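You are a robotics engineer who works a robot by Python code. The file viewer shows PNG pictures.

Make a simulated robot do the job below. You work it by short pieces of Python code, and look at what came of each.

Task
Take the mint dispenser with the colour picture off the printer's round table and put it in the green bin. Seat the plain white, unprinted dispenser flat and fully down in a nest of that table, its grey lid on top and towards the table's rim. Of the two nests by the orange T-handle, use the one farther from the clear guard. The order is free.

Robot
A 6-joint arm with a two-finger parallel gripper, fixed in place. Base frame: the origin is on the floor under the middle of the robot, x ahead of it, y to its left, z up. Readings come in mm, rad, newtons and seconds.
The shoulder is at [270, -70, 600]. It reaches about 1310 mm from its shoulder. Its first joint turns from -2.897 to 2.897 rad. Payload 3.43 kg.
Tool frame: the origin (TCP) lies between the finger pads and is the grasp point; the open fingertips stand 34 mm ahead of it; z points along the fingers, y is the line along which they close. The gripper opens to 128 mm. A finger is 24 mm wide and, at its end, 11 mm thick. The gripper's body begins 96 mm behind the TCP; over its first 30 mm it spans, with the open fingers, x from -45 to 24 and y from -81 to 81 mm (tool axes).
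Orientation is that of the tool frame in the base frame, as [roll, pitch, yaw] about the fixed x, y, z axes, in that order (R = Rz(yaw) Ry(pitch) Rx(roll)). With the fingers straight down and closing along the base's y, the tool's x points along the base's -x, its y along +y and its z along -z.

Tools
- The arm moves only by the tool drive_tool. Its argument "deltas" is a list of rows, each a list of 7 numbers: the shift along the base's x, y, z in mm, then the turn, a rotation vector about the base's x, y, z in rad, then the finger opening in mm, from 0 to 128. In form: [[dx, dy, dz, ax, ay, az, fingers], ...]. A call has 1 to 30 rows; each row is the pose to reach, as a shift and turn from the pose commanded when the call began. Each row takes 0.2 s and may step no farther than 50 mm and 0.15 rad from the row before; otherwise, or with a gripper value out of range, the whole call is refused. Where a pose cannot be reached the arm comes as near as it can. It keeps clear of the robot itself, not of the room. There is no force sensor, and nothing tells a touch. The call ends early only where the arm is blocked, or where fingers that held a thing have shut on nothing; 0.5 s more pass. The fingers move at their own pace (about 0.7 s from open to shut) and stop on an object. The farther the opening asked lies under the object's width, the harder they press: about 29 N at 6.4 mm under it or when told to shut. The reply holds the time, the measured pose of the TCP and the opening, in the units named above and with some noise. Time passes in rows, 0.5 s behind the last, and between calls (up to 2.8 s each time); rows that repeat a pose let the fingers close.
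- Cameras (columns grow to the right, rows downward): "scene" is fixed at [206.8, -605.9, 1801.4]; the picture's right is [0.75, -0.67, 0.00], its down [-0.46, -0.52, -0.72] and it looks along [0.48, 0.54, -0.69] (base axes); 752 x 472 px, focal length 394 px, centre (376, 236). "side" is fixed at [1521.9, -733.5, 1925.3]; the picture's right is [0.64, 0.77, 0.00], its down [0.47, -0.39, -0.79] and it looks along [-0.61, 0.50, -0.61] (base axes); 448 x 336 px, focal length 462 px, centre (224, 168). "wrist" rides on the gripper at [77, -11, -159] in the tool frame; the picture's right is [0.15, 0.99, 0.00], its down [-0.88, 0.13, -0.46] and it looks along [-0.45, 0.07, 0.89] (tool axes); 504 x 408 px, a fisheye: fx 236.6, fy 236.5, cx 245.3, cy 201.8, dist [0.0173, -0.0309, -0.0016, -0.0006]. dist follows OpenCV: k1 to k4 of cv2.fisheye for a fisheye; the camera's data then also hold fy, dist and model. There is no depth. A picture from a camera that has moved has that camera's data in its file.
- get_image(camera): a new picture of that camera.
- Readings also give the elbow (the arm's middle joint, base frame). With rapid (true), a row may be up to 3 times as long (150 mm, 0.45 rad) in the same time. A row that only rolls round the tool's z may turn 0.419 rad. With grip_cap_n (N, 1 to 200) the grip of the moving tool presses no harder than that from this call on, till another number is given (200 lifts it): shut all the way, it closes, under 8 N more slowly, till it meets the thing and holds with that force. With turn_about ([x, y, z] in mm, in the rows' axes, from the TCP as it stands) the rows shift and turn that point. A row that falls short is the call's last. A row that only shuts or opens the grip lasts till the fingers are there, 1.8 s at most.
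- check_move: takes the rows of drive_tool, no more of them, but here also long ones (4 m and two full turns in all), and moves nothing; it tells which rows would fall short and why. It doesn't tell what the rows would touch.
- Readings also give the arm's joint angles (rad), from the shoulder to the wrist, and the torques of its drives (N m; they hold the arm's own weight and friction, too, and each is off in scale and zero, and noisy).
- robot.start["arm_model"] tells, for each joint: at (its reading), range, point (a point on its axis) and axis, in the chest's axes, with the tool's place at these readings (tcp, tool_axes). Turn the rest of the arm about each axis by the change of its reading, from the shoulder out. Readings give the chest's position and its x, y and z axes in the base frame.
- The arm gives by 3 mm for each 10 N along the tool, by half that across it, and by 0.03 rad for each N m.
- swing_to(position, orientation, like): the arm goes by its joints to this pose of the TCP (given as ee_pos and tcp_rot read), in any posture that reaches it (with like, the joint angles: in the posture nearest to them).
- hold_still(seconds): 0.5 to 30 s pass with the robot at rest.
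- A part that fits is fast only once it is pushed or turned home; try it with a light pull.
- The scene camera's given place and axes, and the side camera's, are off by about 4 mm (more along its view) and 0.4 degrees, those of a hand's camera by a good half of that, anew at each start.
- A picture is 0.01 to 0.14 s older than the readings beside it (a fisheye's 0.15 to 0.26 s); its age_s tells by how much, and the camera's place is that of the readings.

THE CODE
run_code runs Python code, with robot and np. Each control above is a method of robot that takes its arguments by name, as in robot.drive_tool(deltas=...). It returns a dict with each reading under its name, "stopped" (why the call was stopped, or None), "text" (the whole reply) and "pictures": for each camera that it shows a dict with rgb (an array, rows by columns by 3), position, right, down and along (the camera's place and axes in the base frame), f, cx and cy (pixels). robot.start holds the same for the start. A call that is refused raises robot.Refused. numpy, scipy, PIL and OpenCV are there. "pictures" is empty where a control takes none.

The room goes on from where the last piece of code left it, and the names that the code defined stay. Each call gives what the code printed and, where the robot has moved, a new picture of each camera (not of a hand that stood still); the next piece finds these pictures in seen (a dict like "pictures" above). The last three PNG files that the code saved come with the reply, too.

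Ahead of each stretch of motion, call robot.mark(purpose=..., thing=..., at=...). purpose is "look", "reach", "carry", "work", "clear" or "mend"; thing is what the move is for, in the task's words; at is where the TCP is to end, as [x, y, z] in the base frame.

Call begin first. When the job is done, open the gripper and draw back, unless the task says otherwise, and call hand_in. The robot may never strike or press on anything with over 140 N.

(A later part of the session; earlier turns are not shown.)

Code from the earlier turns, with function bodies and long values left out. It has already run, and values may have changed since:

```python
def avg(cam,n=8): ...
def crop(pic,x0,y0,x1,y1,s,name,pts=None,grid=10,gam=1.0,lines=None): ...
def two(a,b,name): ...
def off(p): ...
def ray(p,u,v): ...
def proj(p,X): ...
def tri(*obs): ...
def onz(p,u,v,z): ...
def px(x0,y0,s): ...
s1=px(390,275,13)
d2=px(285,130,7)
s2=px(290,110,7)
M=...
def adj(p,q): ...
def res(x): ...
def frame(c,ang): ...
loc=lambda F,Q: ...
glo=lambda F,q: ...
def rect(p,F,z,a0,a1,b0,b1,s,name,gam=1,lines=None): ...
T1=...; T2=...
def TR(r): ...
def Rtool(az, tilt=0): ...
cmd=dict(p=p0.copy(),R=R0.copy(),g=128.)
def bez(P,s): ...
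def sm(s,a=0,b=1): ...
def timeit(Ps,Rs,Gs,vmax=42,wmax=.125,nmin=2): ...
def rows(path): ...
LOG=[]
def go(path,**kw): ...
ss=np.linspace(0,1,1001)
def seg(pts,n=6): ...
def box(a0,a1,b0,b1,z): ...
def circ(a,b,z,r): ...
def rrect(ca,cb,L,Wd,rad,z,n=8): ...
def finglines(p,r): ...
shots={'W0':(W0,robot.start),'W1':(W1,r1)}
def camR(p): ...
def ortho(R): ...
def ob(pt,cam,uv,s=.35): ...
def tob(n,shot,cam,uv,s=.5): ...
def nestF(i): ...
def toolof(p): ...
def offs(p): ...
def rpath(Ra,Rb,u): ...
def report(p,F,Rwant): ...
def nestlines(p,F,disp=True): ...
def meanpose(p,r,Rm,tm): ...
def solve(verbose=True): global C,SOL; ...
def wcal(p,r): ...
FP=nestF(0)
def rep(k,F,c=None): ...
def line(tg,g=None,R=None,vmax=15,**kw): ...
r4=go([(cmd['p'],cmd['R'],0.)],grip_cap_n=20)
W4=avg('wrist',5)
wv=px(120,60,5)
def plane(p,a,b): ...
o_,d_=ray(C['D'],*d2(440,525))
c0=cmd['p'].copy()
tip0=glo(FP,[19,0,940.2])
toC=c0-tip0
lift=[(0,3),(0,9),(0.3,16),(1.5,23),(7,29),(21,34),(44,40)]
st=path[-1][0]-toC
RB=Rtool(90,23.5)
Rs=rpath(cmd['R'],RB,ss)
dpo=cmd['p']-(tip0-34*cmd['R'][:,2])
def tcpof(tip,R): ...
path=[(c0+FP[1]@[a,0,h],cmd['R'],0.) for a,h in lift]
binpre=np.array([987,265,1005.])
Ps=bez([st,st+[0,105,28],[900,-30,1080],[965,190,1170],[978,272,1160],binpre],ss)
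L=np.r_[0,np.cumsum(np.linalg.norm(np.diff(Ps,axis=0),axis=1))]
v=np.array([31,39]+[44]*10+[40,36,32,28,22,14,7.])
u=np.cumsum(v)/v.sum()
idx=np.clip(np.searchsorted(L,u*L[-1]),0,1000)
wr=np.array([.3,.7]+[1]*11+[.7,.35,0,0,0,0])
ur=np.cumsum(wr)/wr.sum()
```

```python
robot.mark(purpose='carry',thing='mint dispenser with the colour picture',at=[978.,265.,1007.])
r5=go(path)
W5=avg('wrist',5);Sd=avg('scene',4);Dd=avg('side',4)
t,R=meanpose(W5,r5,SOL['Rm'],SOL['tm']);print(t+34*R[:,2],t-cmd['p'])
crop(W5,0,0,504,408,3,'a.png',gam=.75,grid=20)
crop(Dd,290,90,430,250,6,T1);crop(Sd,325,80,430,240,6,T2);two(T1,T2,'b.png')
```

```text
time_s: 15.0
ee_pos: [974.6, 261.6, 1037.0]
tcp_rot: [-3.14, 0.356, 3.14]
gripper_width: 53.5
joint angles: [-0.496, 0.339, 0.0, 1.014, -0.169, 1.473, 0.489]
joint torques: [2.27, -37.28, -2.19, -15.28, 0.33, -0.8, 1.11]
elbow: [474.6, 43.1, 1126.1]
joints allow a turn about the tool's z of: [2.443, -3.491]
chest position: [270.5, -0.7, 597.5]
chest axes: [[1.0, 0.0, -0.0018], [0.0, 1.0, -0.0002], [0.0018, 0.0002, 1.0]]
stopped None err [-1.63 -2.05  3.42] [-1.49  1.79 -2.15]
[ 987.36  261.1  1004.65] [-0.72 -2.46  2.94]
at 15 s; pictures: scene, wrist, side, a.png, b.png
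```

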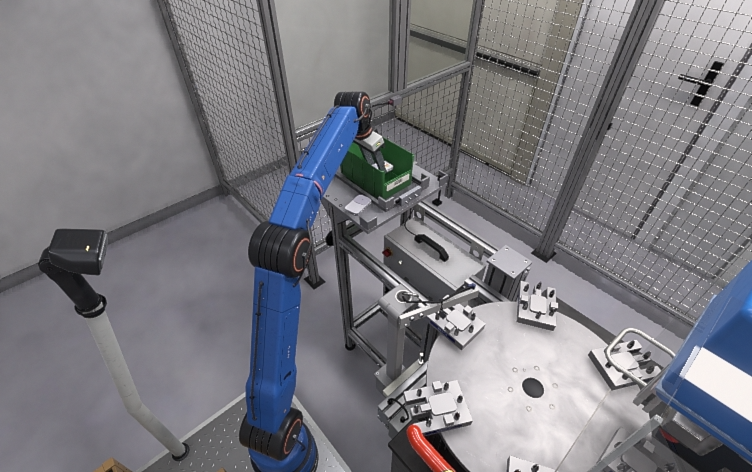

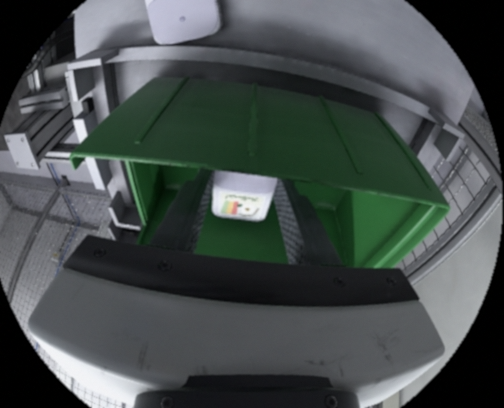

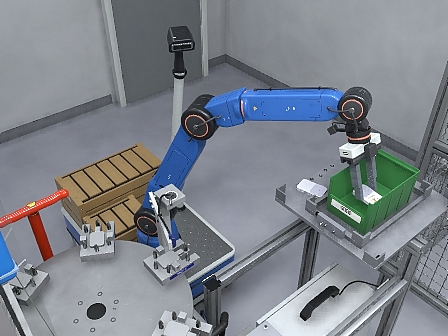

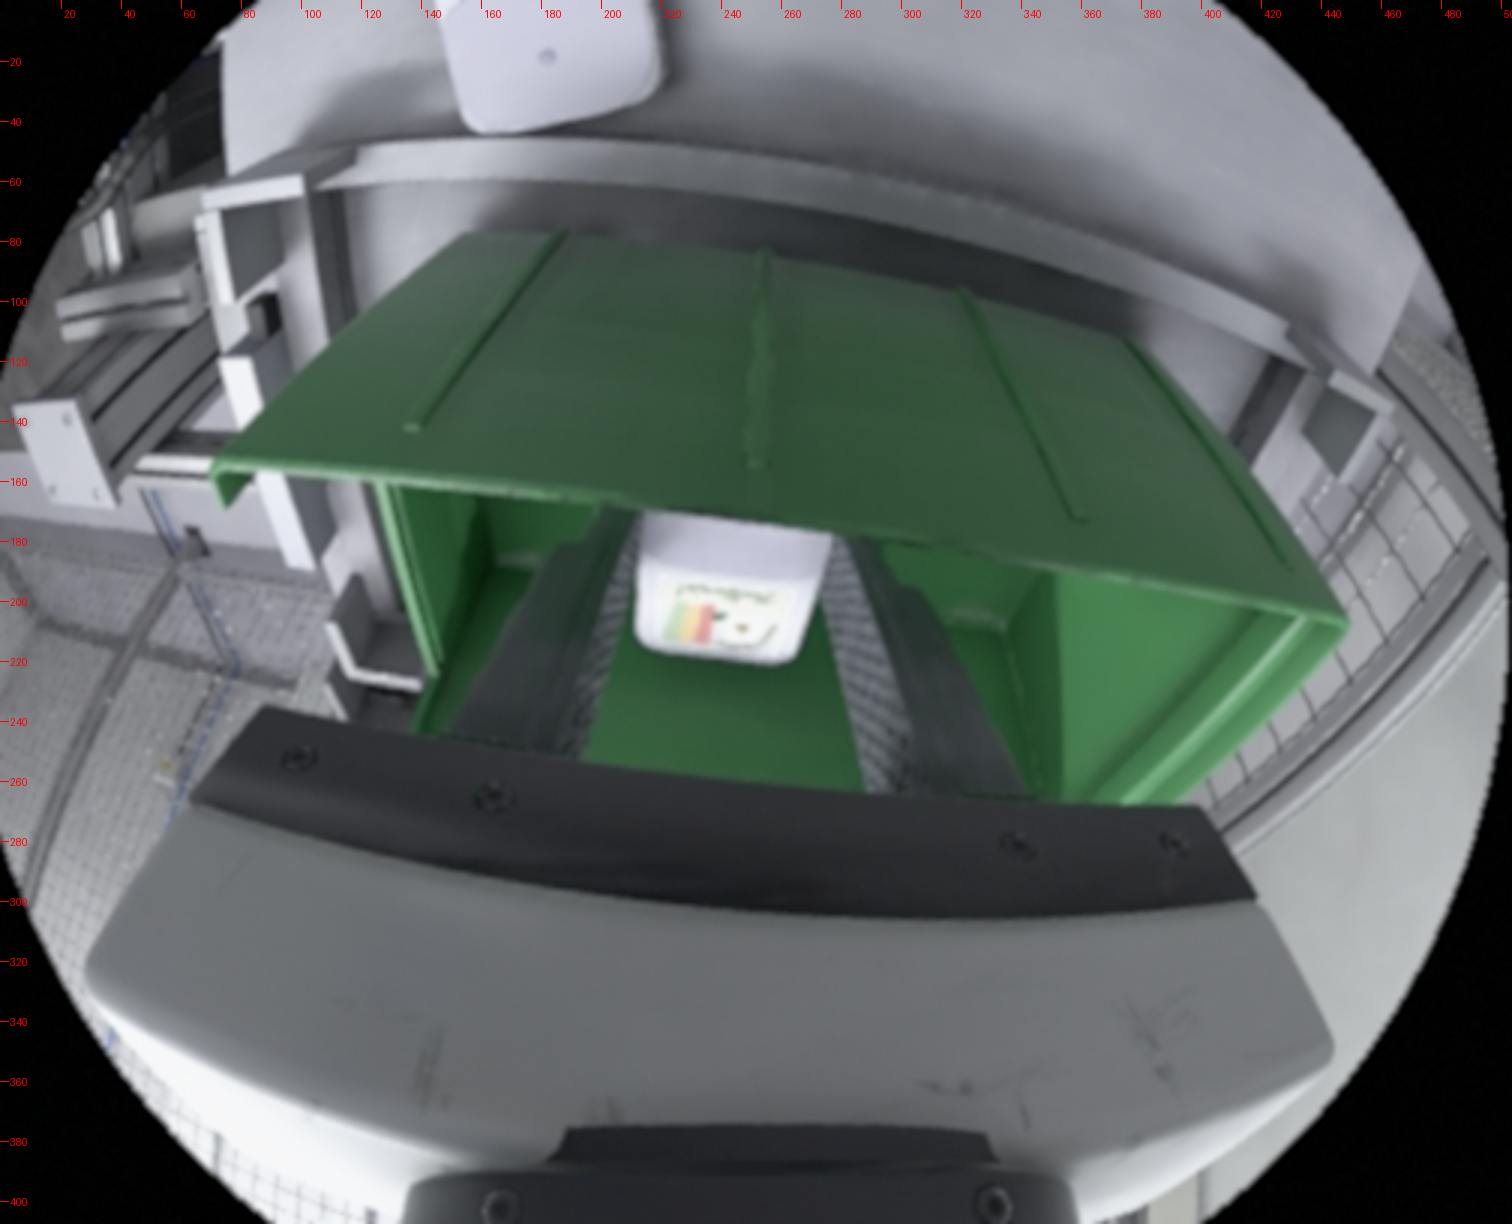

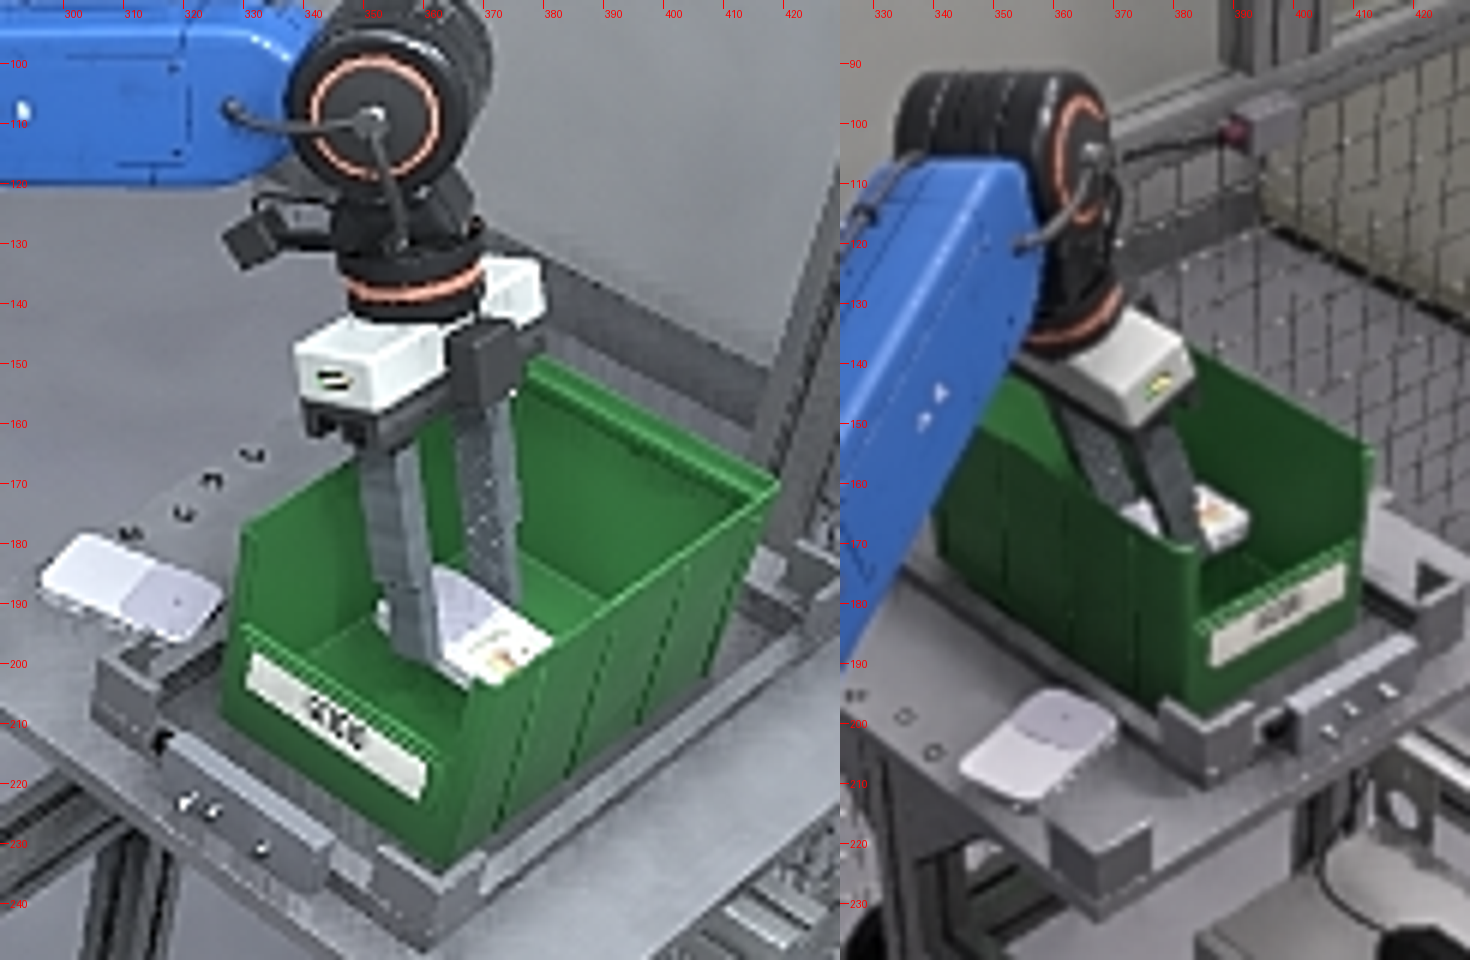

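```python
w3=px(160,100,8);shots['W4']=(W4,r4)
for pt,uv,s in [((0,'co',1),(274,76),.5),((0,'co',-1),(1244,214),.5),((0,'cs',1),(513,98),.5),((0,'cs',-1),(1020,173),.5),((0,'pi',-1),(905,980),.8),((0,'pei',0),(621,1034),.8),((0,'po',-1),(1050,630),.8),((0,'po',1),(369,528),.8)]: ob(('N',)+pt,'W4',w3(*uv),s)
ob('Pred','W4',w3(639,843),.5);ob('Pol','W4',w3(699,875),.4);ob('Pdot','W4',w3(691,584),.4)
shots['W5']=(W5,r5);w5=px(0,0,3);dd=px(290,90,6);sd_=px(325-140,80,6)
ob('whitedot','W5',w5(547,56),.4);ob('bin_fl','W5',w5(212,461),1.5);ob('bin_bl','W5',w5(1349,620),1.5)
ob('sc1','W5',w5(67,418),.7);ob('sc2','W5',w5(98,494),.8);ob('sc3','W5',w5(53,490),.8)
ob('hfloor','W5',w5(1003,624),1.5);ob('hfloor','S',s2(556,335),.7)
tob('c+-','W5','D',dd(294,343));tob('c--','W5','D',dd(371,366));tob('c-+','W5','D',dd(541,263));tob('c--','W5','S',sd_(1186,345));tob('c+-','W5','S',sd_(1126,388))
solve();FP=nestF(0);FT=nestF(1);azP=SOL['v']['tab'][2];print(FP[0],FT[0])
rep('W4',FP,LOG[3][0]);rep('W5',frame([0,0,0],0))
wd=SOL['v']['pwhitedot'];print('dot in nest',loc(FP,SOL['v']['pPdot']))
FW=frame([wd[0],wd[1],0],14.5)
Sx=dict(C['S']);Sx['rgb']=Sd['rgb'];Dx=dict(C['D']);Dx['rgb']=Dd['rgb']
rect(Sx,FW,wd[2]-1,-90,50,-70,50,5,T1);rect(Dx,FW,wd[2]-1,-90,50,-70,50,5,T2);two(T1,T2,'a.png')
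rect(C['W5'],FW,wd[2]-1,-90,50,-70,50,5,T1);rect(C['W4'],frame([*SOL['v']['pPdot'][:2],0],azP),SOL['v']['pPdot'][2]-1,-90,50,-70,50,5,T2);two(T1,T2,'b.png')
for a,b in [((1103,868),None),((1207,735),(92,655))]:
    if b:print(tri((C['S'],*sd_(*a)),(C['D'],*dd(*b))))
for z in(980,985,990):print([loc(FW,onz(C['S'],*sd_(*a),z)) for a in[(1052,822),(1103,865),(1152,822),(1163,702),(1207,735)]])
```

```text
cost 53.920081893774196 276 tm [  76.75  -10.81 -158.96]
S [2.91 1.83 1.77 1.61 3.36 1.19] [2.02 1.9  2.01 1.61 1.81 1.59]
D [ 0.82  1.91 -0.67 -3.47  0.6   0.8 ] [2.36 2.28 2.37 1.69 1.88 1.64]
Wm [-0.45 -0.21  0.22 -2.4  -2.27  0.75] [0.63 0.51 1.   2.01 2.42 1.73]
tab [ 761.34 -534.99   90.92  227.92    0.91    0.32] [0.7  1.13 0.09 0.54 1.33 1.42]
body [  22.55   63.83 -143.22] [0.5  0.52 1.22]
fin [11.28 33.17  0.59] [0.34 0.93 0.38]
eW0 [-0.26 -0.4  -0.12  0.42 -0.41 -0.09] [0.54 0.59 0.57 1.91 1.9  1.95]
eW1 [ 0.16 -0.02 -0.66  1.14 -1.34 -0.46] [0.4  0.46 0.53 1.92 1.8  1.62]
eW2 [-0.31  0.2   1.1  -1.11 -0.22  0.24] [0.4  0.49 0.63 2.01 1.92 1.7 ]
eW4 [ 0.01 -0.13  0.11  0.01  0.42  0.64] [0.39 0.47 0.51 1.95 1.96 1.84]
eW5 [ 0.28  0.22 -0.17  1.28  0.61  0.28] [0.62 0.61 0.59 1.91 1.91 1.73]
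nci [-53.5   47.45 924.7 ] [0.47 0.23 1.23]
nco [ 75.02  47.49 924.71] [0.43 0.23 1.23]
nblk [ -0.01  38.21 943.41] [0.1  0.25 1.2 ]
npad [ -0.34  -0.   932.16] [ 0.82 20.    1.76]
nhub [-227.93   -0.    900.33] [ 0.54 20.    1.62]
nbolt [-174.4    -7.44  900.62] [0.49 0.16 1.22]
npi [-22.11  33.78 953.19] [1.12 0.34 1.37]
npo [ 42.14  33.77 953.2 ] [0.89 0.34 1.37]
npei [-42.37  -0.   953.19] [ 1.56 20.    1.37]
npeo [ 61.05  -0.   953.19] [ 1.3  20.    1.37]
ncs [ 75.02  24.46 924.72] [0.43 0.21 1.23]
nbo [  9.41  28.81 943.41] [0.37 0.3  1.2 ]
pPdot [ 756.43 -270.98  948.39] [0.5  0.97 1.27]
pPol [ 764.68 -321.41  946.61] [0.53 0.93 1.15]
pPred [ 756.31 -316.12  947.19] [0.56 1.03 1.23]
ph1 [793.18 344.01 961.32] [1.29 1.89 2.15]
ph2 [794.6  308.2  960.84] [1.26 1.82 2.14]
ph3 [803.78 273.59 961.19] [1.22 1.72 2.08]
ph4 [797.33 236.85 960.66] [1.2  1.66 2.06]
phfloor [1048.34  381.29  966.98] [8.88 7.17 8.72]
pwhitedot [862.19 197.6  975.91] [0.77 0.75 1.69]
out ('T', 'W0', 'c--') D [ 0.62 -1.2 ]
out ('T', 'W5', 'c--') S [-0.35 -1.26]
[ 757.69 -307.1     0.  ] [ 562.15 -424.2     0.  ]
W4 tip [ 19.22   0.62 939.61] offset [-1.59  1.33  2.7 ] [ 1.24 -0.58 -2.81]
W5 tip [ 987.58  261.39 1004.5 ] offset [-0.48 -2.21  2.8 ] [-0.33  2.59 -3.34]
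dot in nest [ 36.13   0.68 948.39]
(array([ 882.51,  106.66, 1005.43]), array([0.35, 0.35]))
[array([-82.38, -47.21, 980.  ]), array([-95.23, -88.71, 980.  ]), array([-53.22, -91.14, 980.  ]), array([ 34.51, -39.99, 980.  ]), array([ 23.65, -76.15, 980.  ])]
[array([-86.94, -50.64, 985.  ]), array([-99.71, -91.9 , 985.  ]), array([-57.95, -94.31, 985.  ]), array([ 29.24, -43.46, 985.  ]), array([ 18.45, -79.41, 985.  ])]
[array([-91.49, -54.08, 990.  ]), array([-104.18,  -95.08,  990.  ]), array([-62.68, -97.47, 990.  ]), array([ 23.98, -46.94, 990.  ]), array([ 13.25, -82.67, 990.  ])]
at 15 s; pictures: a.png, b.png
```

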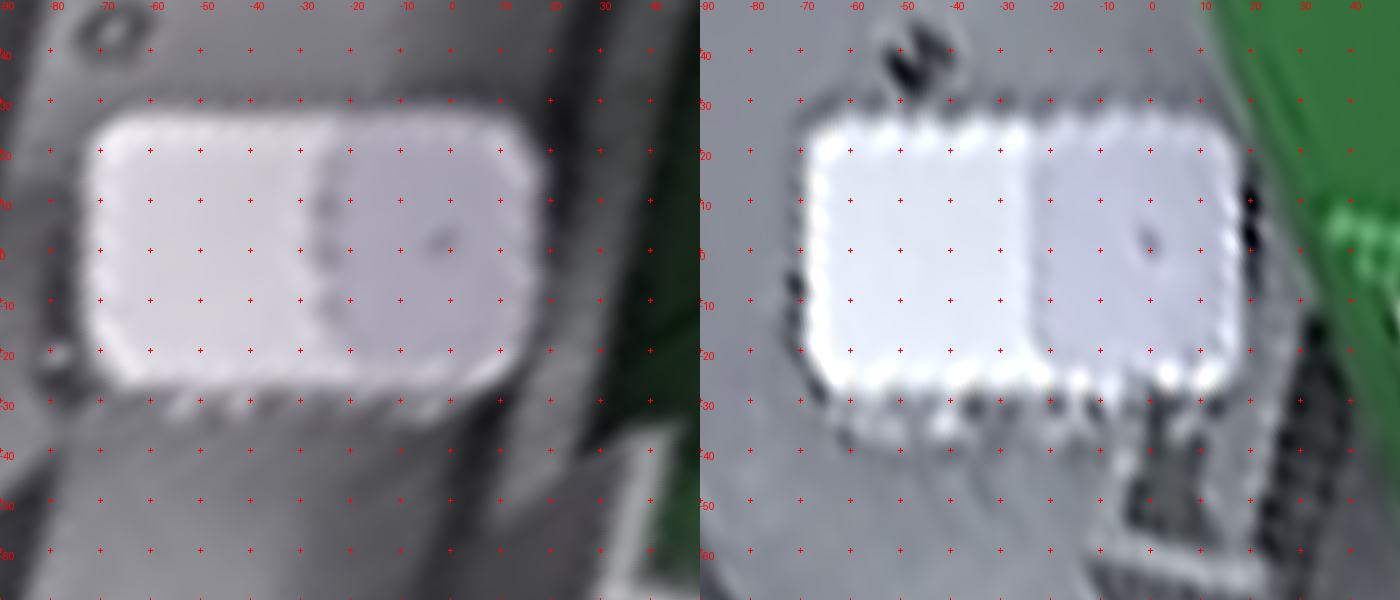

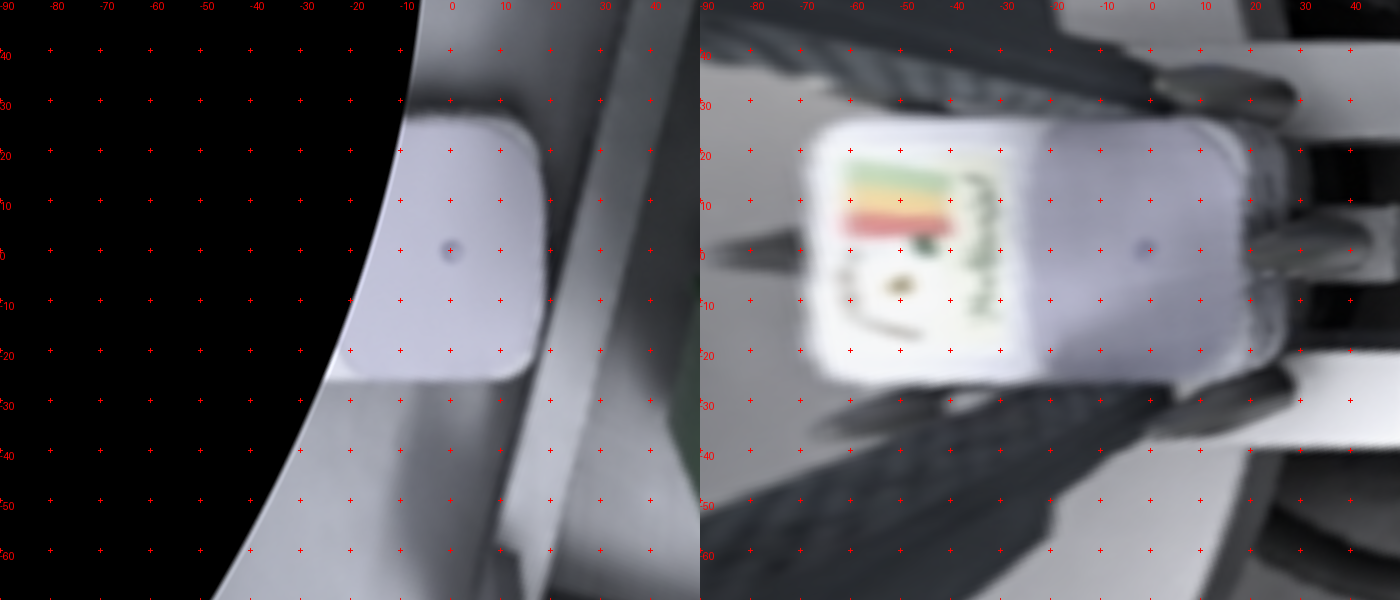

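```python
path=line(cmd['p']+[0.5,0,-27.5],vmax=18)
path.append((path[-1][0],path[-1][1],68.))
r6=go(path)
Dd2=avg('side',3);Sd2=avg('scene',3)
crop(Dd2,290,90,430,250,6,T1);crop(Sd2,325,80,430,240,6,T2);two(T1,T2,'b.png')
dpo=np.array([0.8,1.0,-2.9])
tipB=cmd['p']-dpo+34*cmd['R'][:,2]
gW=glo(FW,[-12.3,0.5,967]);preW=gW+[0,0,45]
Ps=bez([tipB,tipB+[-12,0,110],[975,258,1160],[860,205,1170],preW+[0,0,100],preW],ss)
Rs=np.array([Rtool(180+14.5*sm(s,.2,.8),20.5*(1-sm(s,.3,1))) for s in ss])
path=timeit(Ps-34*Rs[:,:,2]+dpo,Rs,np.full(len(ss),68.),vmax=38)
for p,R,g in path:print(p-dpo+34*R[:,2],np.degrees(np.arccos(-R[2,2])).round(1))
print(len(path),robot.check_move(deltas=rows(path))['text'])
```

```text
time_s: 16.5
ee_pos: [974.9, 264.7, 1010.2]
tcp_rot: [-3.139, 0.355, 3.138]
gripper_width: 68.3
joint angles: [-0.497, 0.326, 0.0, 1.093, -0.173, 1.41, 0.501]
joint torques: [1.26, -37.24, -2.65, -15.85, 0.09, -0.73, 1.09]
elbow: [470.0, 37.6, 1128.2]
joints allow a turn about the tool's z of: [2.443, -3.491]
chest position: [270.5, -0.6, 597.5]
chest axes: [[1.0, 0.0, -0.0018], [0.0, 1.0, -0.0003], [0.0018, 0.0003, 1.0]]
stopped None err [-1.83  1.05  4.12] [-2.42  2.8  -4.5 ]
[986.56 262.63 989.05] 20.5
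[ 983.98  262.33 1012.24] 20.5
[ 978.64  260.72 1047.05] 20.5
[ 969.23  256.66 1080.81] 20.5
[ 952.83  248.79 1110.44] 20.4
[ 928.42  236.66 1130.1 ] 18.2
[ 902.32  223.45 1134.2 ] 14.1
[ 878.3   211.   1123.08] 9.2
[ 860.77  201.5  1096.96] 4.5
[ 852.6   196.7  1063.18] 1.5
[ 850.52  195.3  1035.92] 0.3
[ 850.18  195.03 1018.92] 0.0
[ 850.16  195.01 1012.  ] 0.0
13 every row is in reach
at 17 s; pictures: scene, wrist, side, b.png
```

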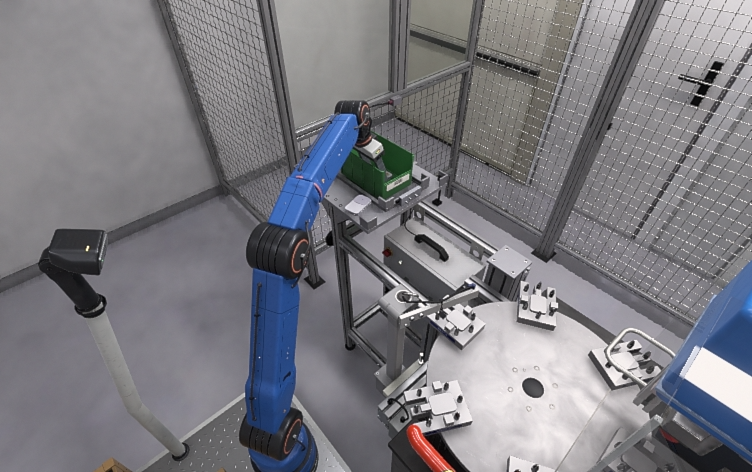

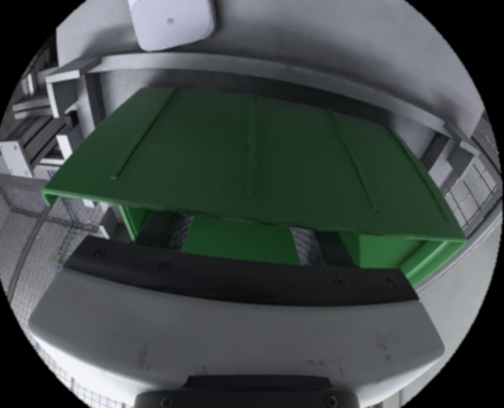

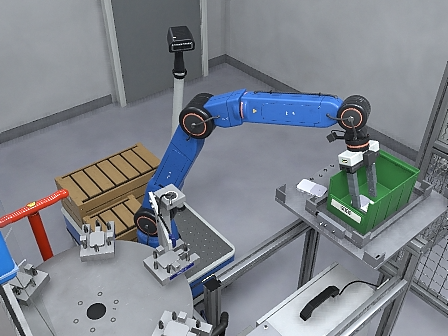

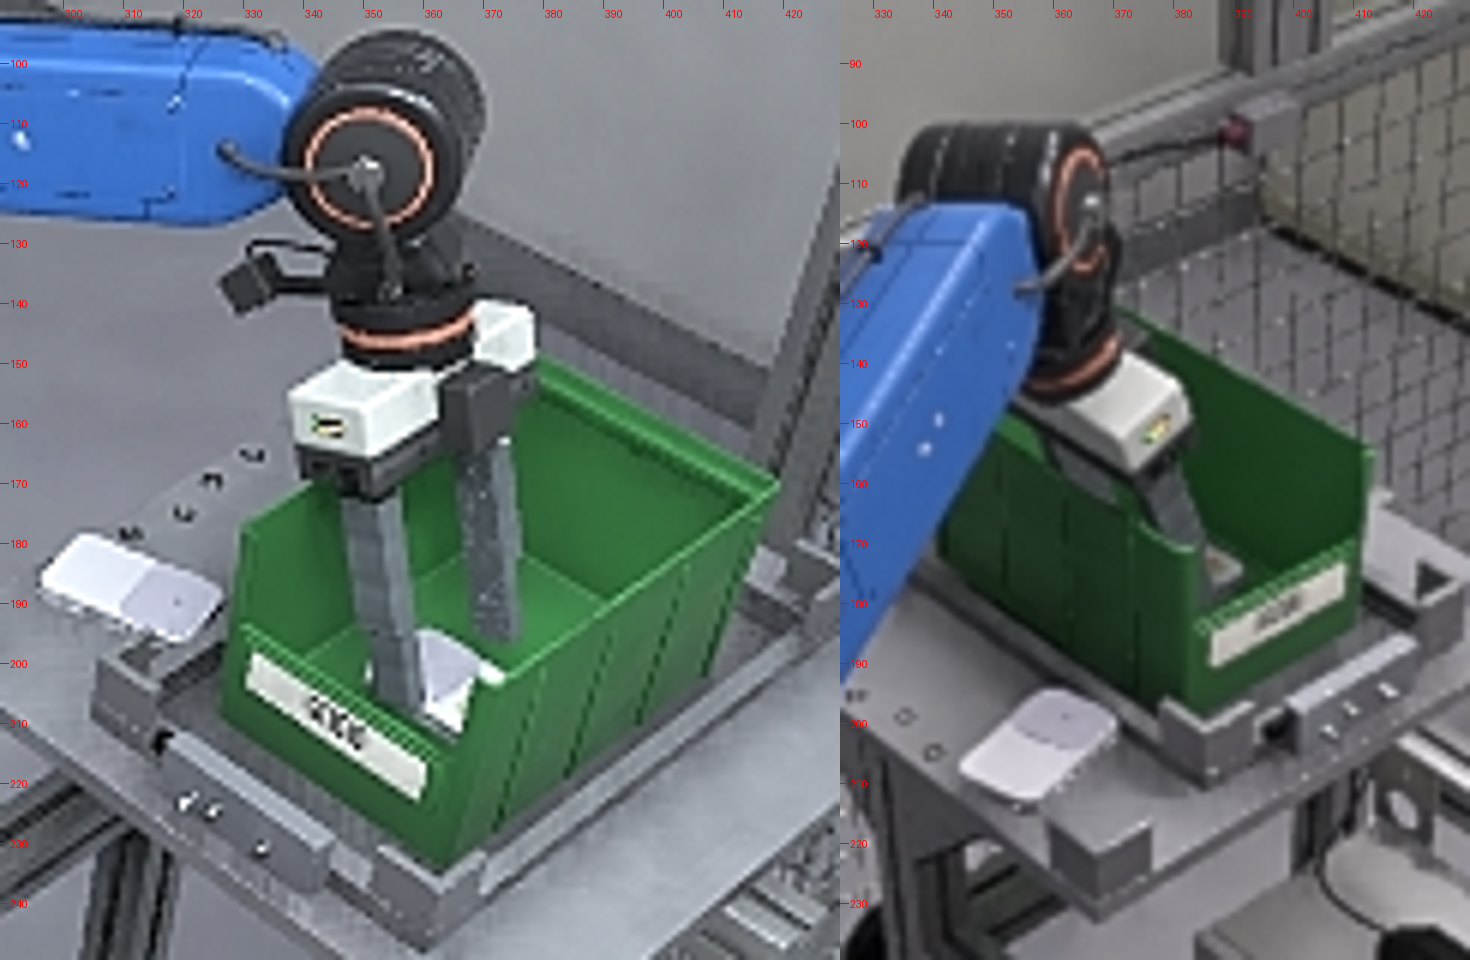

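```python
W6=avg('wrist',4)
robot.mark(purpose='reach',thing='plain white, unprinted dispenser',at=[float(v) for v in gW+[0,0,34]])
r7=go(path)
W7=avg('wrist',5);Se=avg('scene',4);De=avg('side',4)
t,R=meanpose(W7,r7,SOL['Rm'],SOL['tm']);print(loc(FW,t+34*R[:,2]),t-cmd['p'])
crop(W7,110,50,390,260,5,'a.png',gam=.9,grid=20,lines=[(proj(wcal(W7,r7),glo(FW,l)),(255,255,0)) for l in [box(-24.3,-.3,34,51,1003),box(-24.3,-.3,-51,-34,1003)]])
crop(De,270,90,430,250,6,T1);crop(Se,315,90,420,250,6,T2);two(T1,T2,'b.png')
crop(W6,120,0,230,70,7,T1);crop(W7,195,95,295,185,9,T2);two(T1,T2,'c.png')
```

```text
time_s: 19.6
ee_pos: [848.9, 194.9, 1045.9]
tcp_rot: [-3.137, -0.002, -2.887]
gripper_width: 68.3
joint angles: [-0.433, 0.223, 0.0, 1.126, -0.007, 1.794, 0.178]
joint torques: [2.5, -31.84, -2.23, -15.09, 0.69, -0.44, 1.1]
elbow: [422.5, 1.4, 1149.1]
joints allow a turn about the tool's z of: [2.793, -3.142]
chest position: [270.4, -0.8, 597.5]
chest axes: [[1.0, -0.0001, -0.0017], [0.0001, 1.0, 0.0], [0.0017, 0.0, 1.0]]
stopped None err [-2.06 -1.11  2.8 ] [-4.95  0.78  1.52]
[ -12.91    0.28 1012.05] [-1.27 -1.16  2.95]
at 20 s; pictures: scene, wrist, side, a.png, b.png, c.png
```

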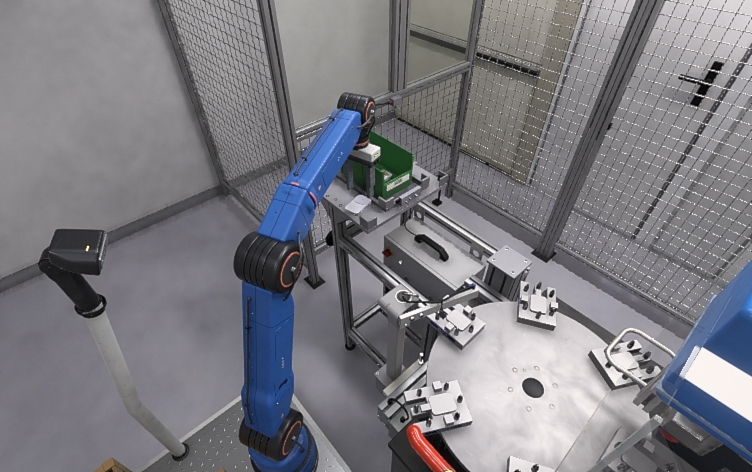

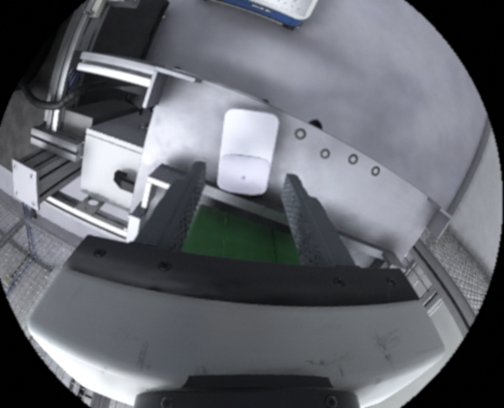

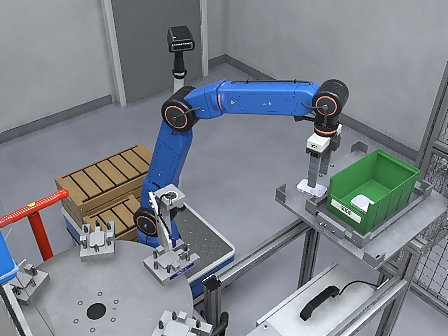

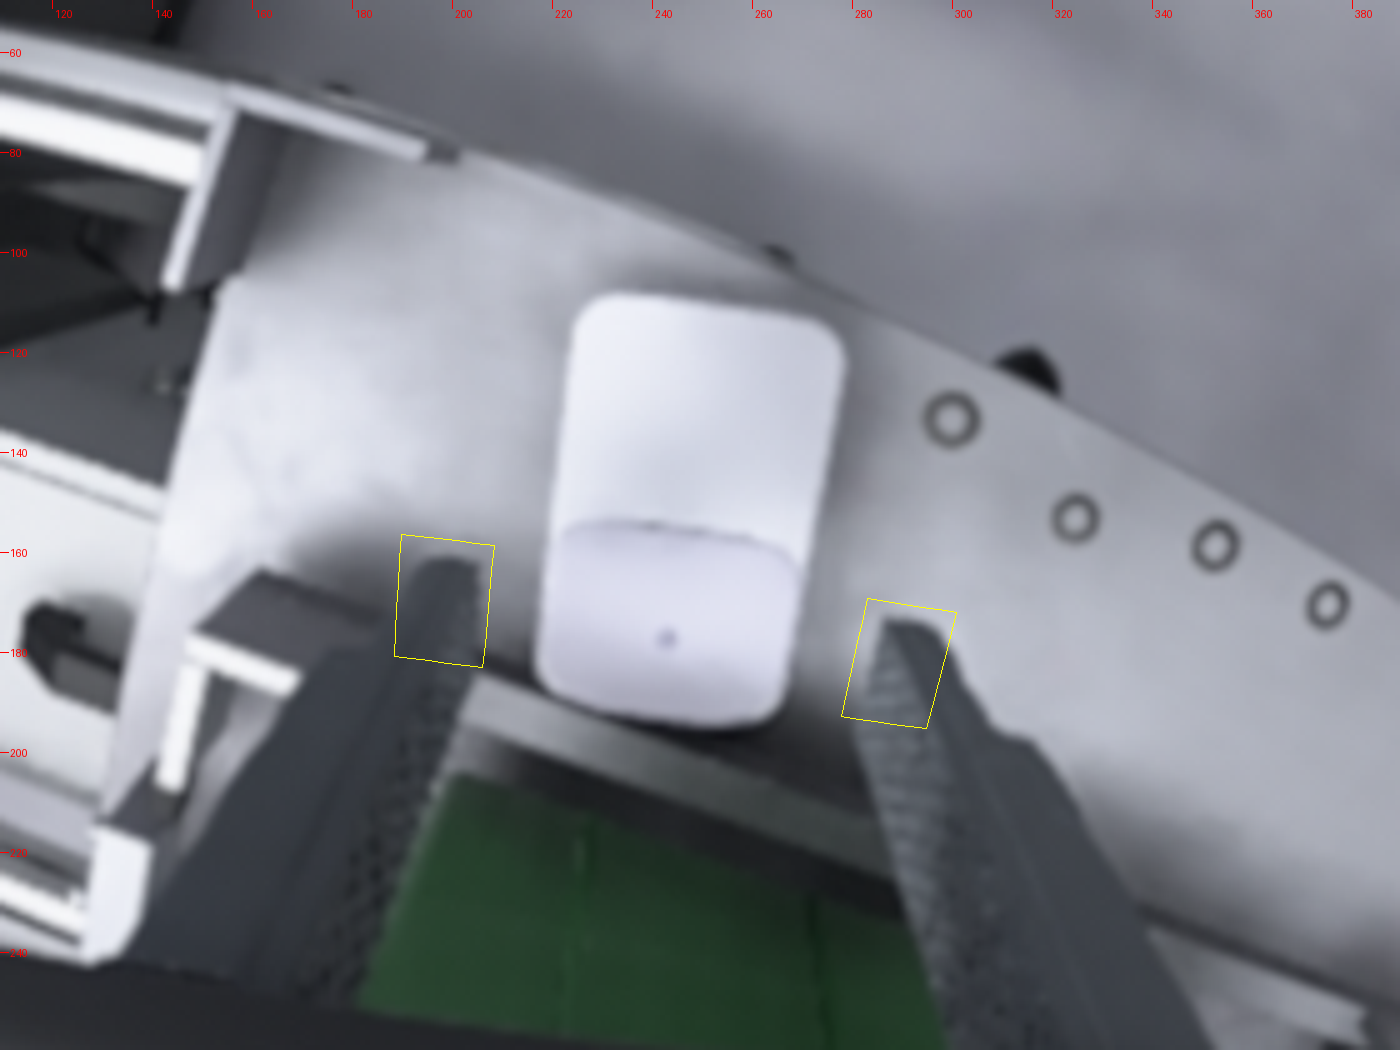

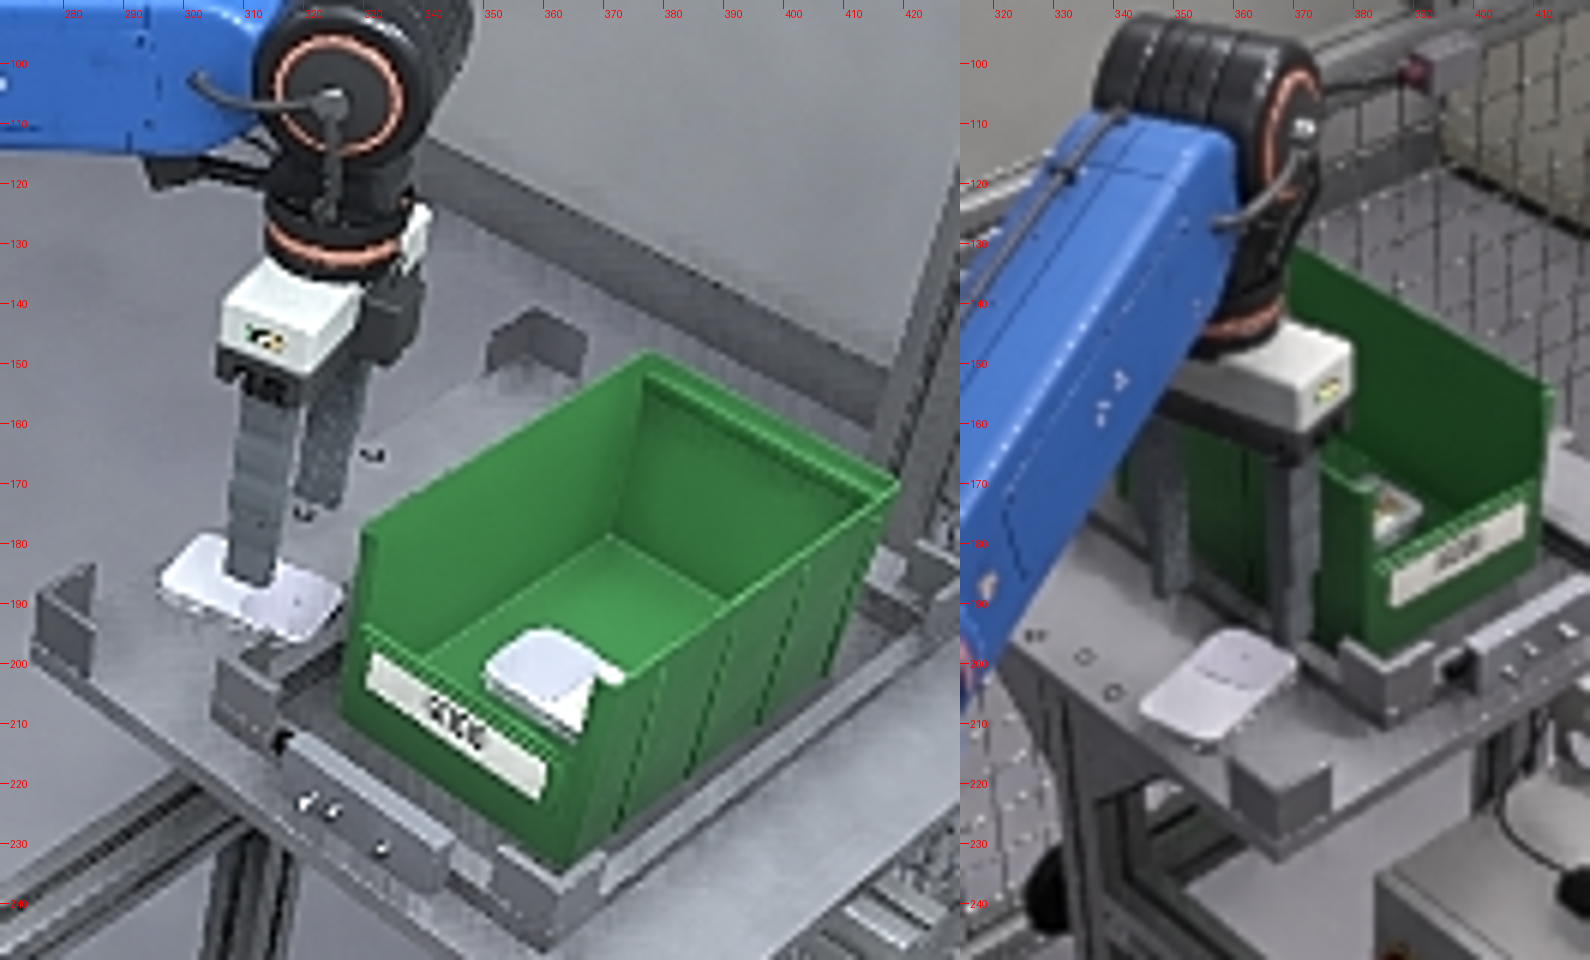

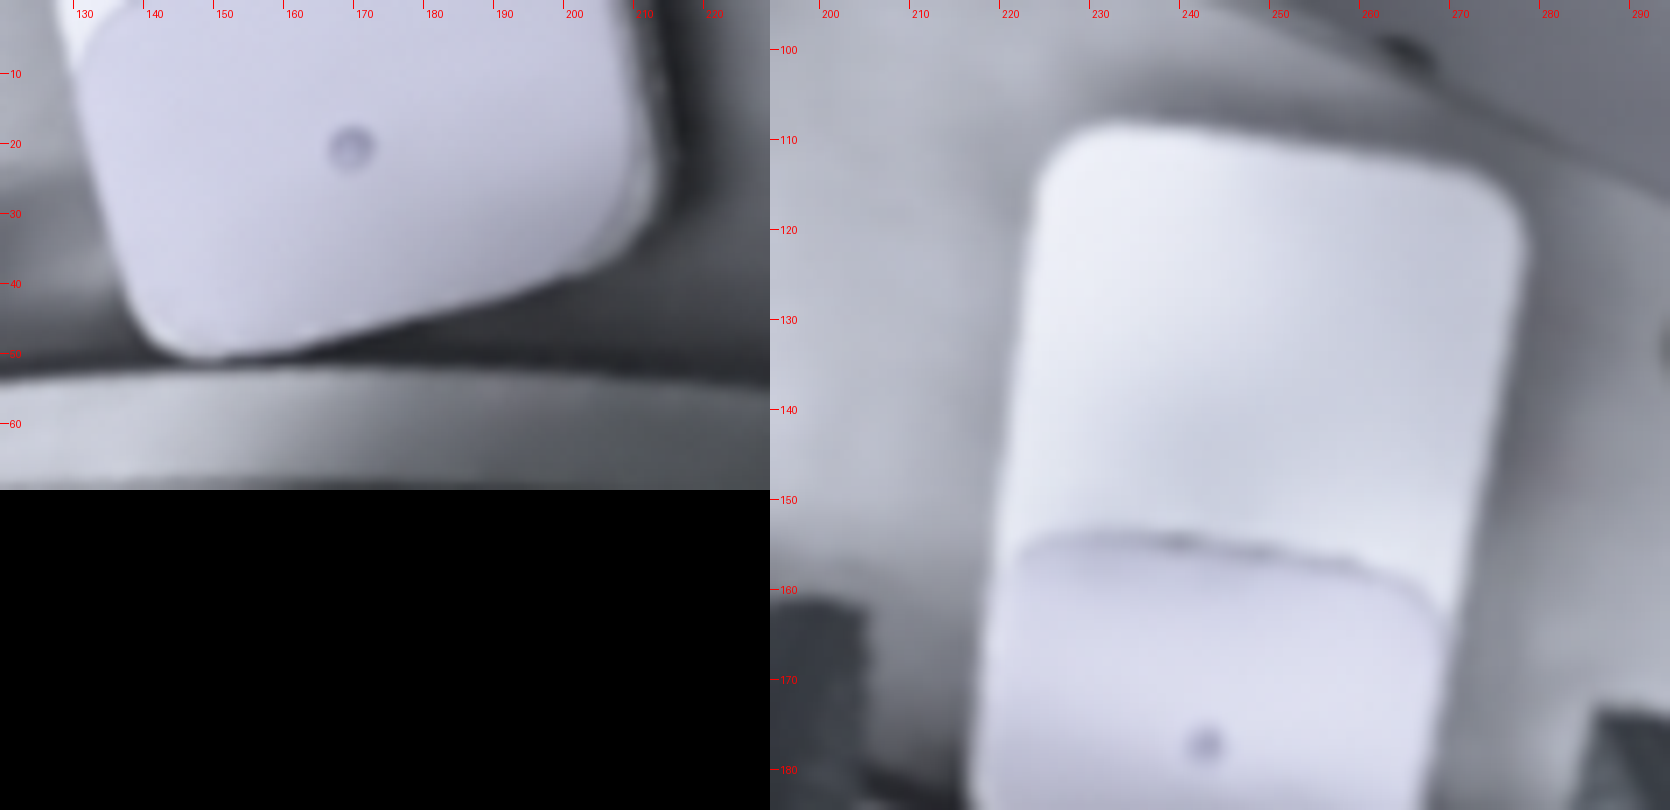

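```python
shots['W6']=(W6,r6);shots['W7']=(W7,r7);w7=px(110,50,5);de=px(270,90,6);se=px(315-160,90,6)
ob('whitedot','W6',px(120,0,7)(351,150),.4);ob('whitedot','W7',px(195-770/9,95,9)(1205,746),.3)
for n,uv in [('h4',(951,420)),('h3',(1076,519)),('h2',(1215,546)),('h1',(1328,605))]:ob(n,'W7',w7(*uv),.3)
tob('c+-','W7','D',de(222,301));tob('c--','W7','D',de(306,327));tob('c-+','W7','D',de(432,209));tob('c--','W7','S',se(1353,343));tob('c+-','W7','S',se(1304,392))
tob('f+-','W7','W7',w7(479,562),.8);tob('f++','W7','W7',w7(884,618),.6)
solve();FP=nestF(0);FT=nestF(1);azP=SOL['v']['tab'][2];print(FP[0],FT[0])
wd=SOL['v']['pwhitedot'];print('dot in nest',loc(FP,SOL['v']['pPdot']))
FW=frame([wd[0],wd[1],0],14.5);rep('W7',FW)
LL=[(rrect(-25.5,0,89,54,10,0)[:,:2],(255,255,0))]
rect(C['W7'],FW,wd[2]-2,-90,40,-55,45,10,'a.png',lines=LL)
```

```text
cost 66.28597660488788 302 tm [  76.64  -10.78 -158.86]
S [2.15 2.52 1.37 0.42 2.63 0.76] [1.93 1.81 1.88 1.49 1.71 1.39]
D [ 1.74  2.71 -0.29 -4.86  0.83  0.96] [2.29 2.21 2.34 1.58 1.86 1.46]
Wm [-0.34 -0.14  0.25 -2.44 -2.85  0.57] [0.61 0.48 0.95 1.95 2.44 1.64]
tab [ 761.48 -535.6    90.91  228.07    0.88    0.19] [0.66 1.09 0.08 0.52 1.32 1.41]
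body [  22.45   64.17 -142.21] [0.44 0.48 1.13]
fin [11.3  33.16  0.78] [0.32 0.92 0.34]
eW0 [-0.16 -0.48 -0.08  0.14 -0.1  -0.2 ] [0.52 0.59 0.55 1.88 1.88 1.95]
eW1 [ 0.23  0.05 -0.71  0.8  -0.87 -0.57] [0.39 0.46 0.53 1.84 1.7  1.61]
eW2 [-0.28  0.17  1.   -1.03 -0.24  0.15] [0.39 0.48 0.62 1.99 1.92 1.69]
eW4 [ 0.04 -0.16  0.    0.02  0.39  0.57] [0.39 0.47 0.51 1.95 1.96 1.83]
eW5 [ 0.2   1.19 -0.62  1.47  0.1  -0.29] [0.46 0.7  0.67 1.96 1.84 1.72]
eW6 [ 0.15 -1.63  0.32 -0.47  0.27  1.05] [0.47 0.83 0.69 2.03 2.01 2.14]
eW7 [-0.33  0.31  0.18  1.63 -0.06 -0.48] [0.48 0.55 0.58 2.17 1.85 1.94]
nci [-53.52  47.53 924.19] [0.47 0.23 1.21]
nco [ 75.15  47.57 924.2 ] [0.43 0.23 1.21]
nblk [ -0.01  38.26 942.95] [0.1  0.25 1.18]
npad [ -0.31  -0.   931.7 ] [ 0.82 20.    1.74]
nhub [-228.08    0.    899.93] [ 0.53 20.    1.61]
nbolt [-174.53   -7.45  900.22] [0.48 0.16 1.21]
npi [-22.1   33.84 952.84] [1.13 0.34 1.35]
npo [ 42.29  33.83 952.84] [0.89 0.34 1.35]
npei [-42.42  -0.   952.83] [ 1.56 20.    1.35]
npeo [ 61.13  -0.   952.84] [ 1.3  20.    1.35]
ncs [ 75.15  24.52 924.2 ] [0.43 0.21 1.21]
nbo [  9.39  28.87 942.94] [0.37 0.3  1.18]
pPdot [ 756.6  -271.46  947.83] [0.48 0.94 1.25]
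pPol [ 764.86 -321.93  946.13] [0.51 0.89 1.12]
pPred [ 756.47 -316.62  946.72] [0.54 0.99 1.21]
ph1 [793.74 342.97 960.19] [0.74 1.51 2.11]
ph2 [795.13 306.66 959.93] [0.7  1.28 2.1 ]
ph3 [804.57 272.04 960.56] [0.68 1.03 1.98]
ph4 [797.38 236.37 959.56] [0.65 0.83 1.93]
phfloor [1052.62  385.13  962.4 ] [8.79 7.2  8.61]
pwhitedot [862.24 198.57 973.93] [0.6  0.61 1.56]
out ('T', 'W0', 'c--') D [ 0.45 -1.2 ]
out ('T', 'W5', 'c--') S [-0.57 -1.2 ]
[ 757.85 -307.56    0.  ] [ 562.17 -424.72    0.  ]
dot in nest [ 36.12   0.67 947.83]
W7 tip [ -13.46   -0.22 1012.29] offset [-1.63 -0.87  3.19] [-4.37  1.78  0.63]
at 20 s; pictures: a.png
```

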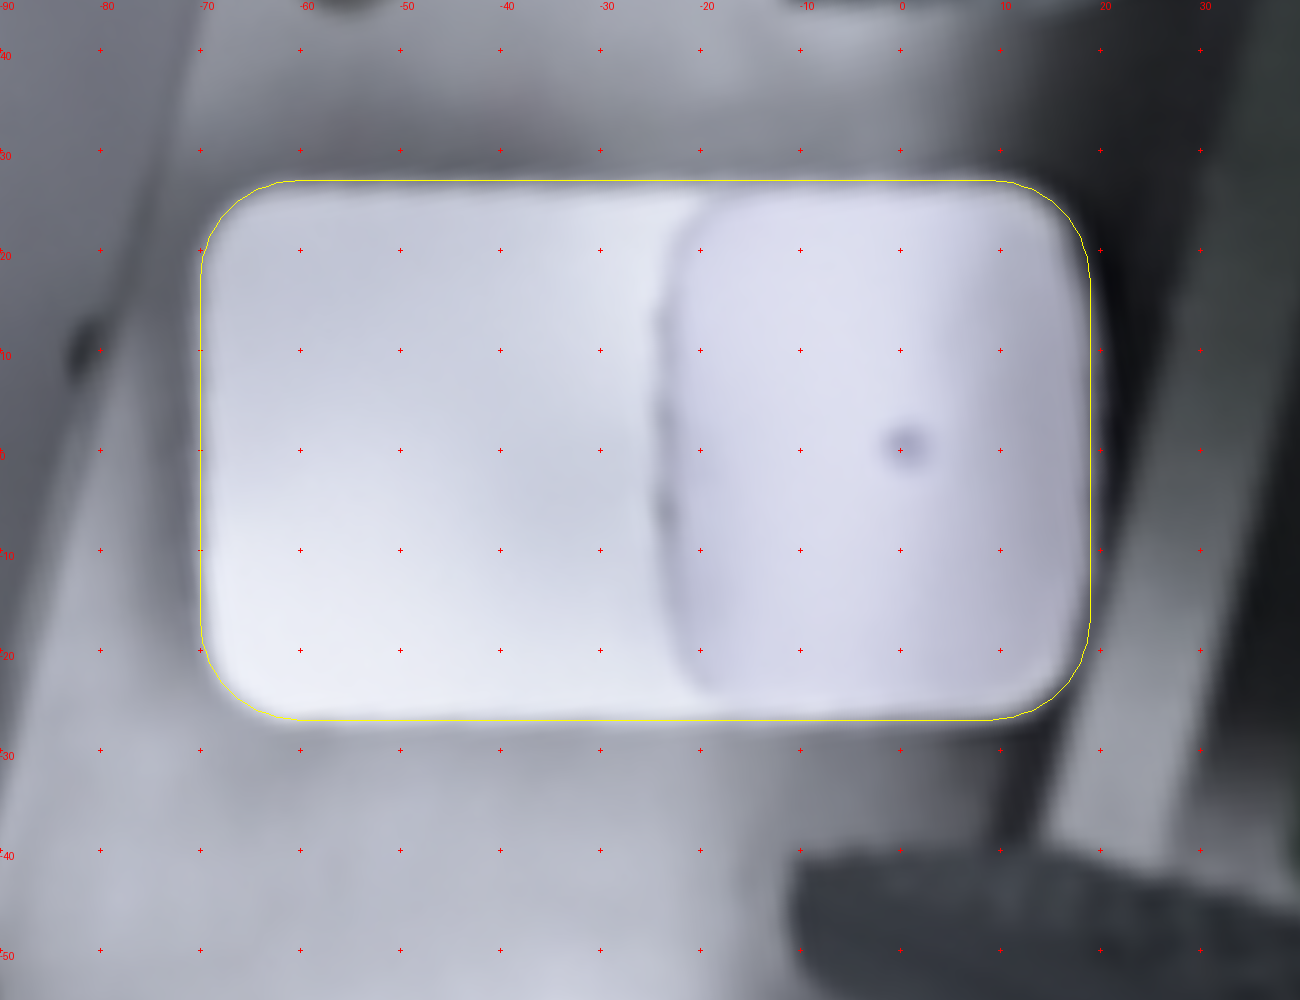

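```python
path=line(cmd['p']+FW[1]@[1.3,0.1,-46.8],vmax=22)
path.append((path[-1][0],path[-1][1],68.));path.append((path[-1][0],path[-1][1],0.))
path.pop(-2)
r8=go(path,grip_cap_n=20)
W8=avg('wrist',5)
t,R=meanpose(W8,r8,SOL['Rm'],SOL['tm']);print(loc(FW,t+34*R[:,2]),t-cmd['p'])
crop(W8,130,70,410,260,5,'a.png',gam=.9,grid=20)
rect(wcal(W8,r8),FW,wd[2]-2,-90,40,-55,45,10,'b.png',lines=LL)
```

```text
time_s: 22.3
ee_pos: [851.8, 196.7, 999.9]
tcp_rot: [-3.137, -0.004, -2.887]
gripper_width: 53.6
joint angles: [-0.433, 0.204, 0.0, 1.248, -0.005, 1.693, 0.18]
joint torques: [2.0, -31.21, -3.03, -16.29, 0.54, -0.4, 1.07]
elbow: [414.0, -3.1, 1150.4]
joints allow a turn about the tool's z of: [2.793, -3.142]
chest position: [270.4, -0.8, 597.5]
chest axes: [[1.0, 0.0, -0.0017], [0.0, 1.0, 0.0], [0.0017, 0.0, 1.0]]
stopped None err [-0.39  0.27  3.6 ] [-5.45  2.72  1.53]
[-10.92   0.25 965.92] [-0.49 -0.14  3.62]
at 22 s; pictures: scene, wrist, side, a.png, b.png
```

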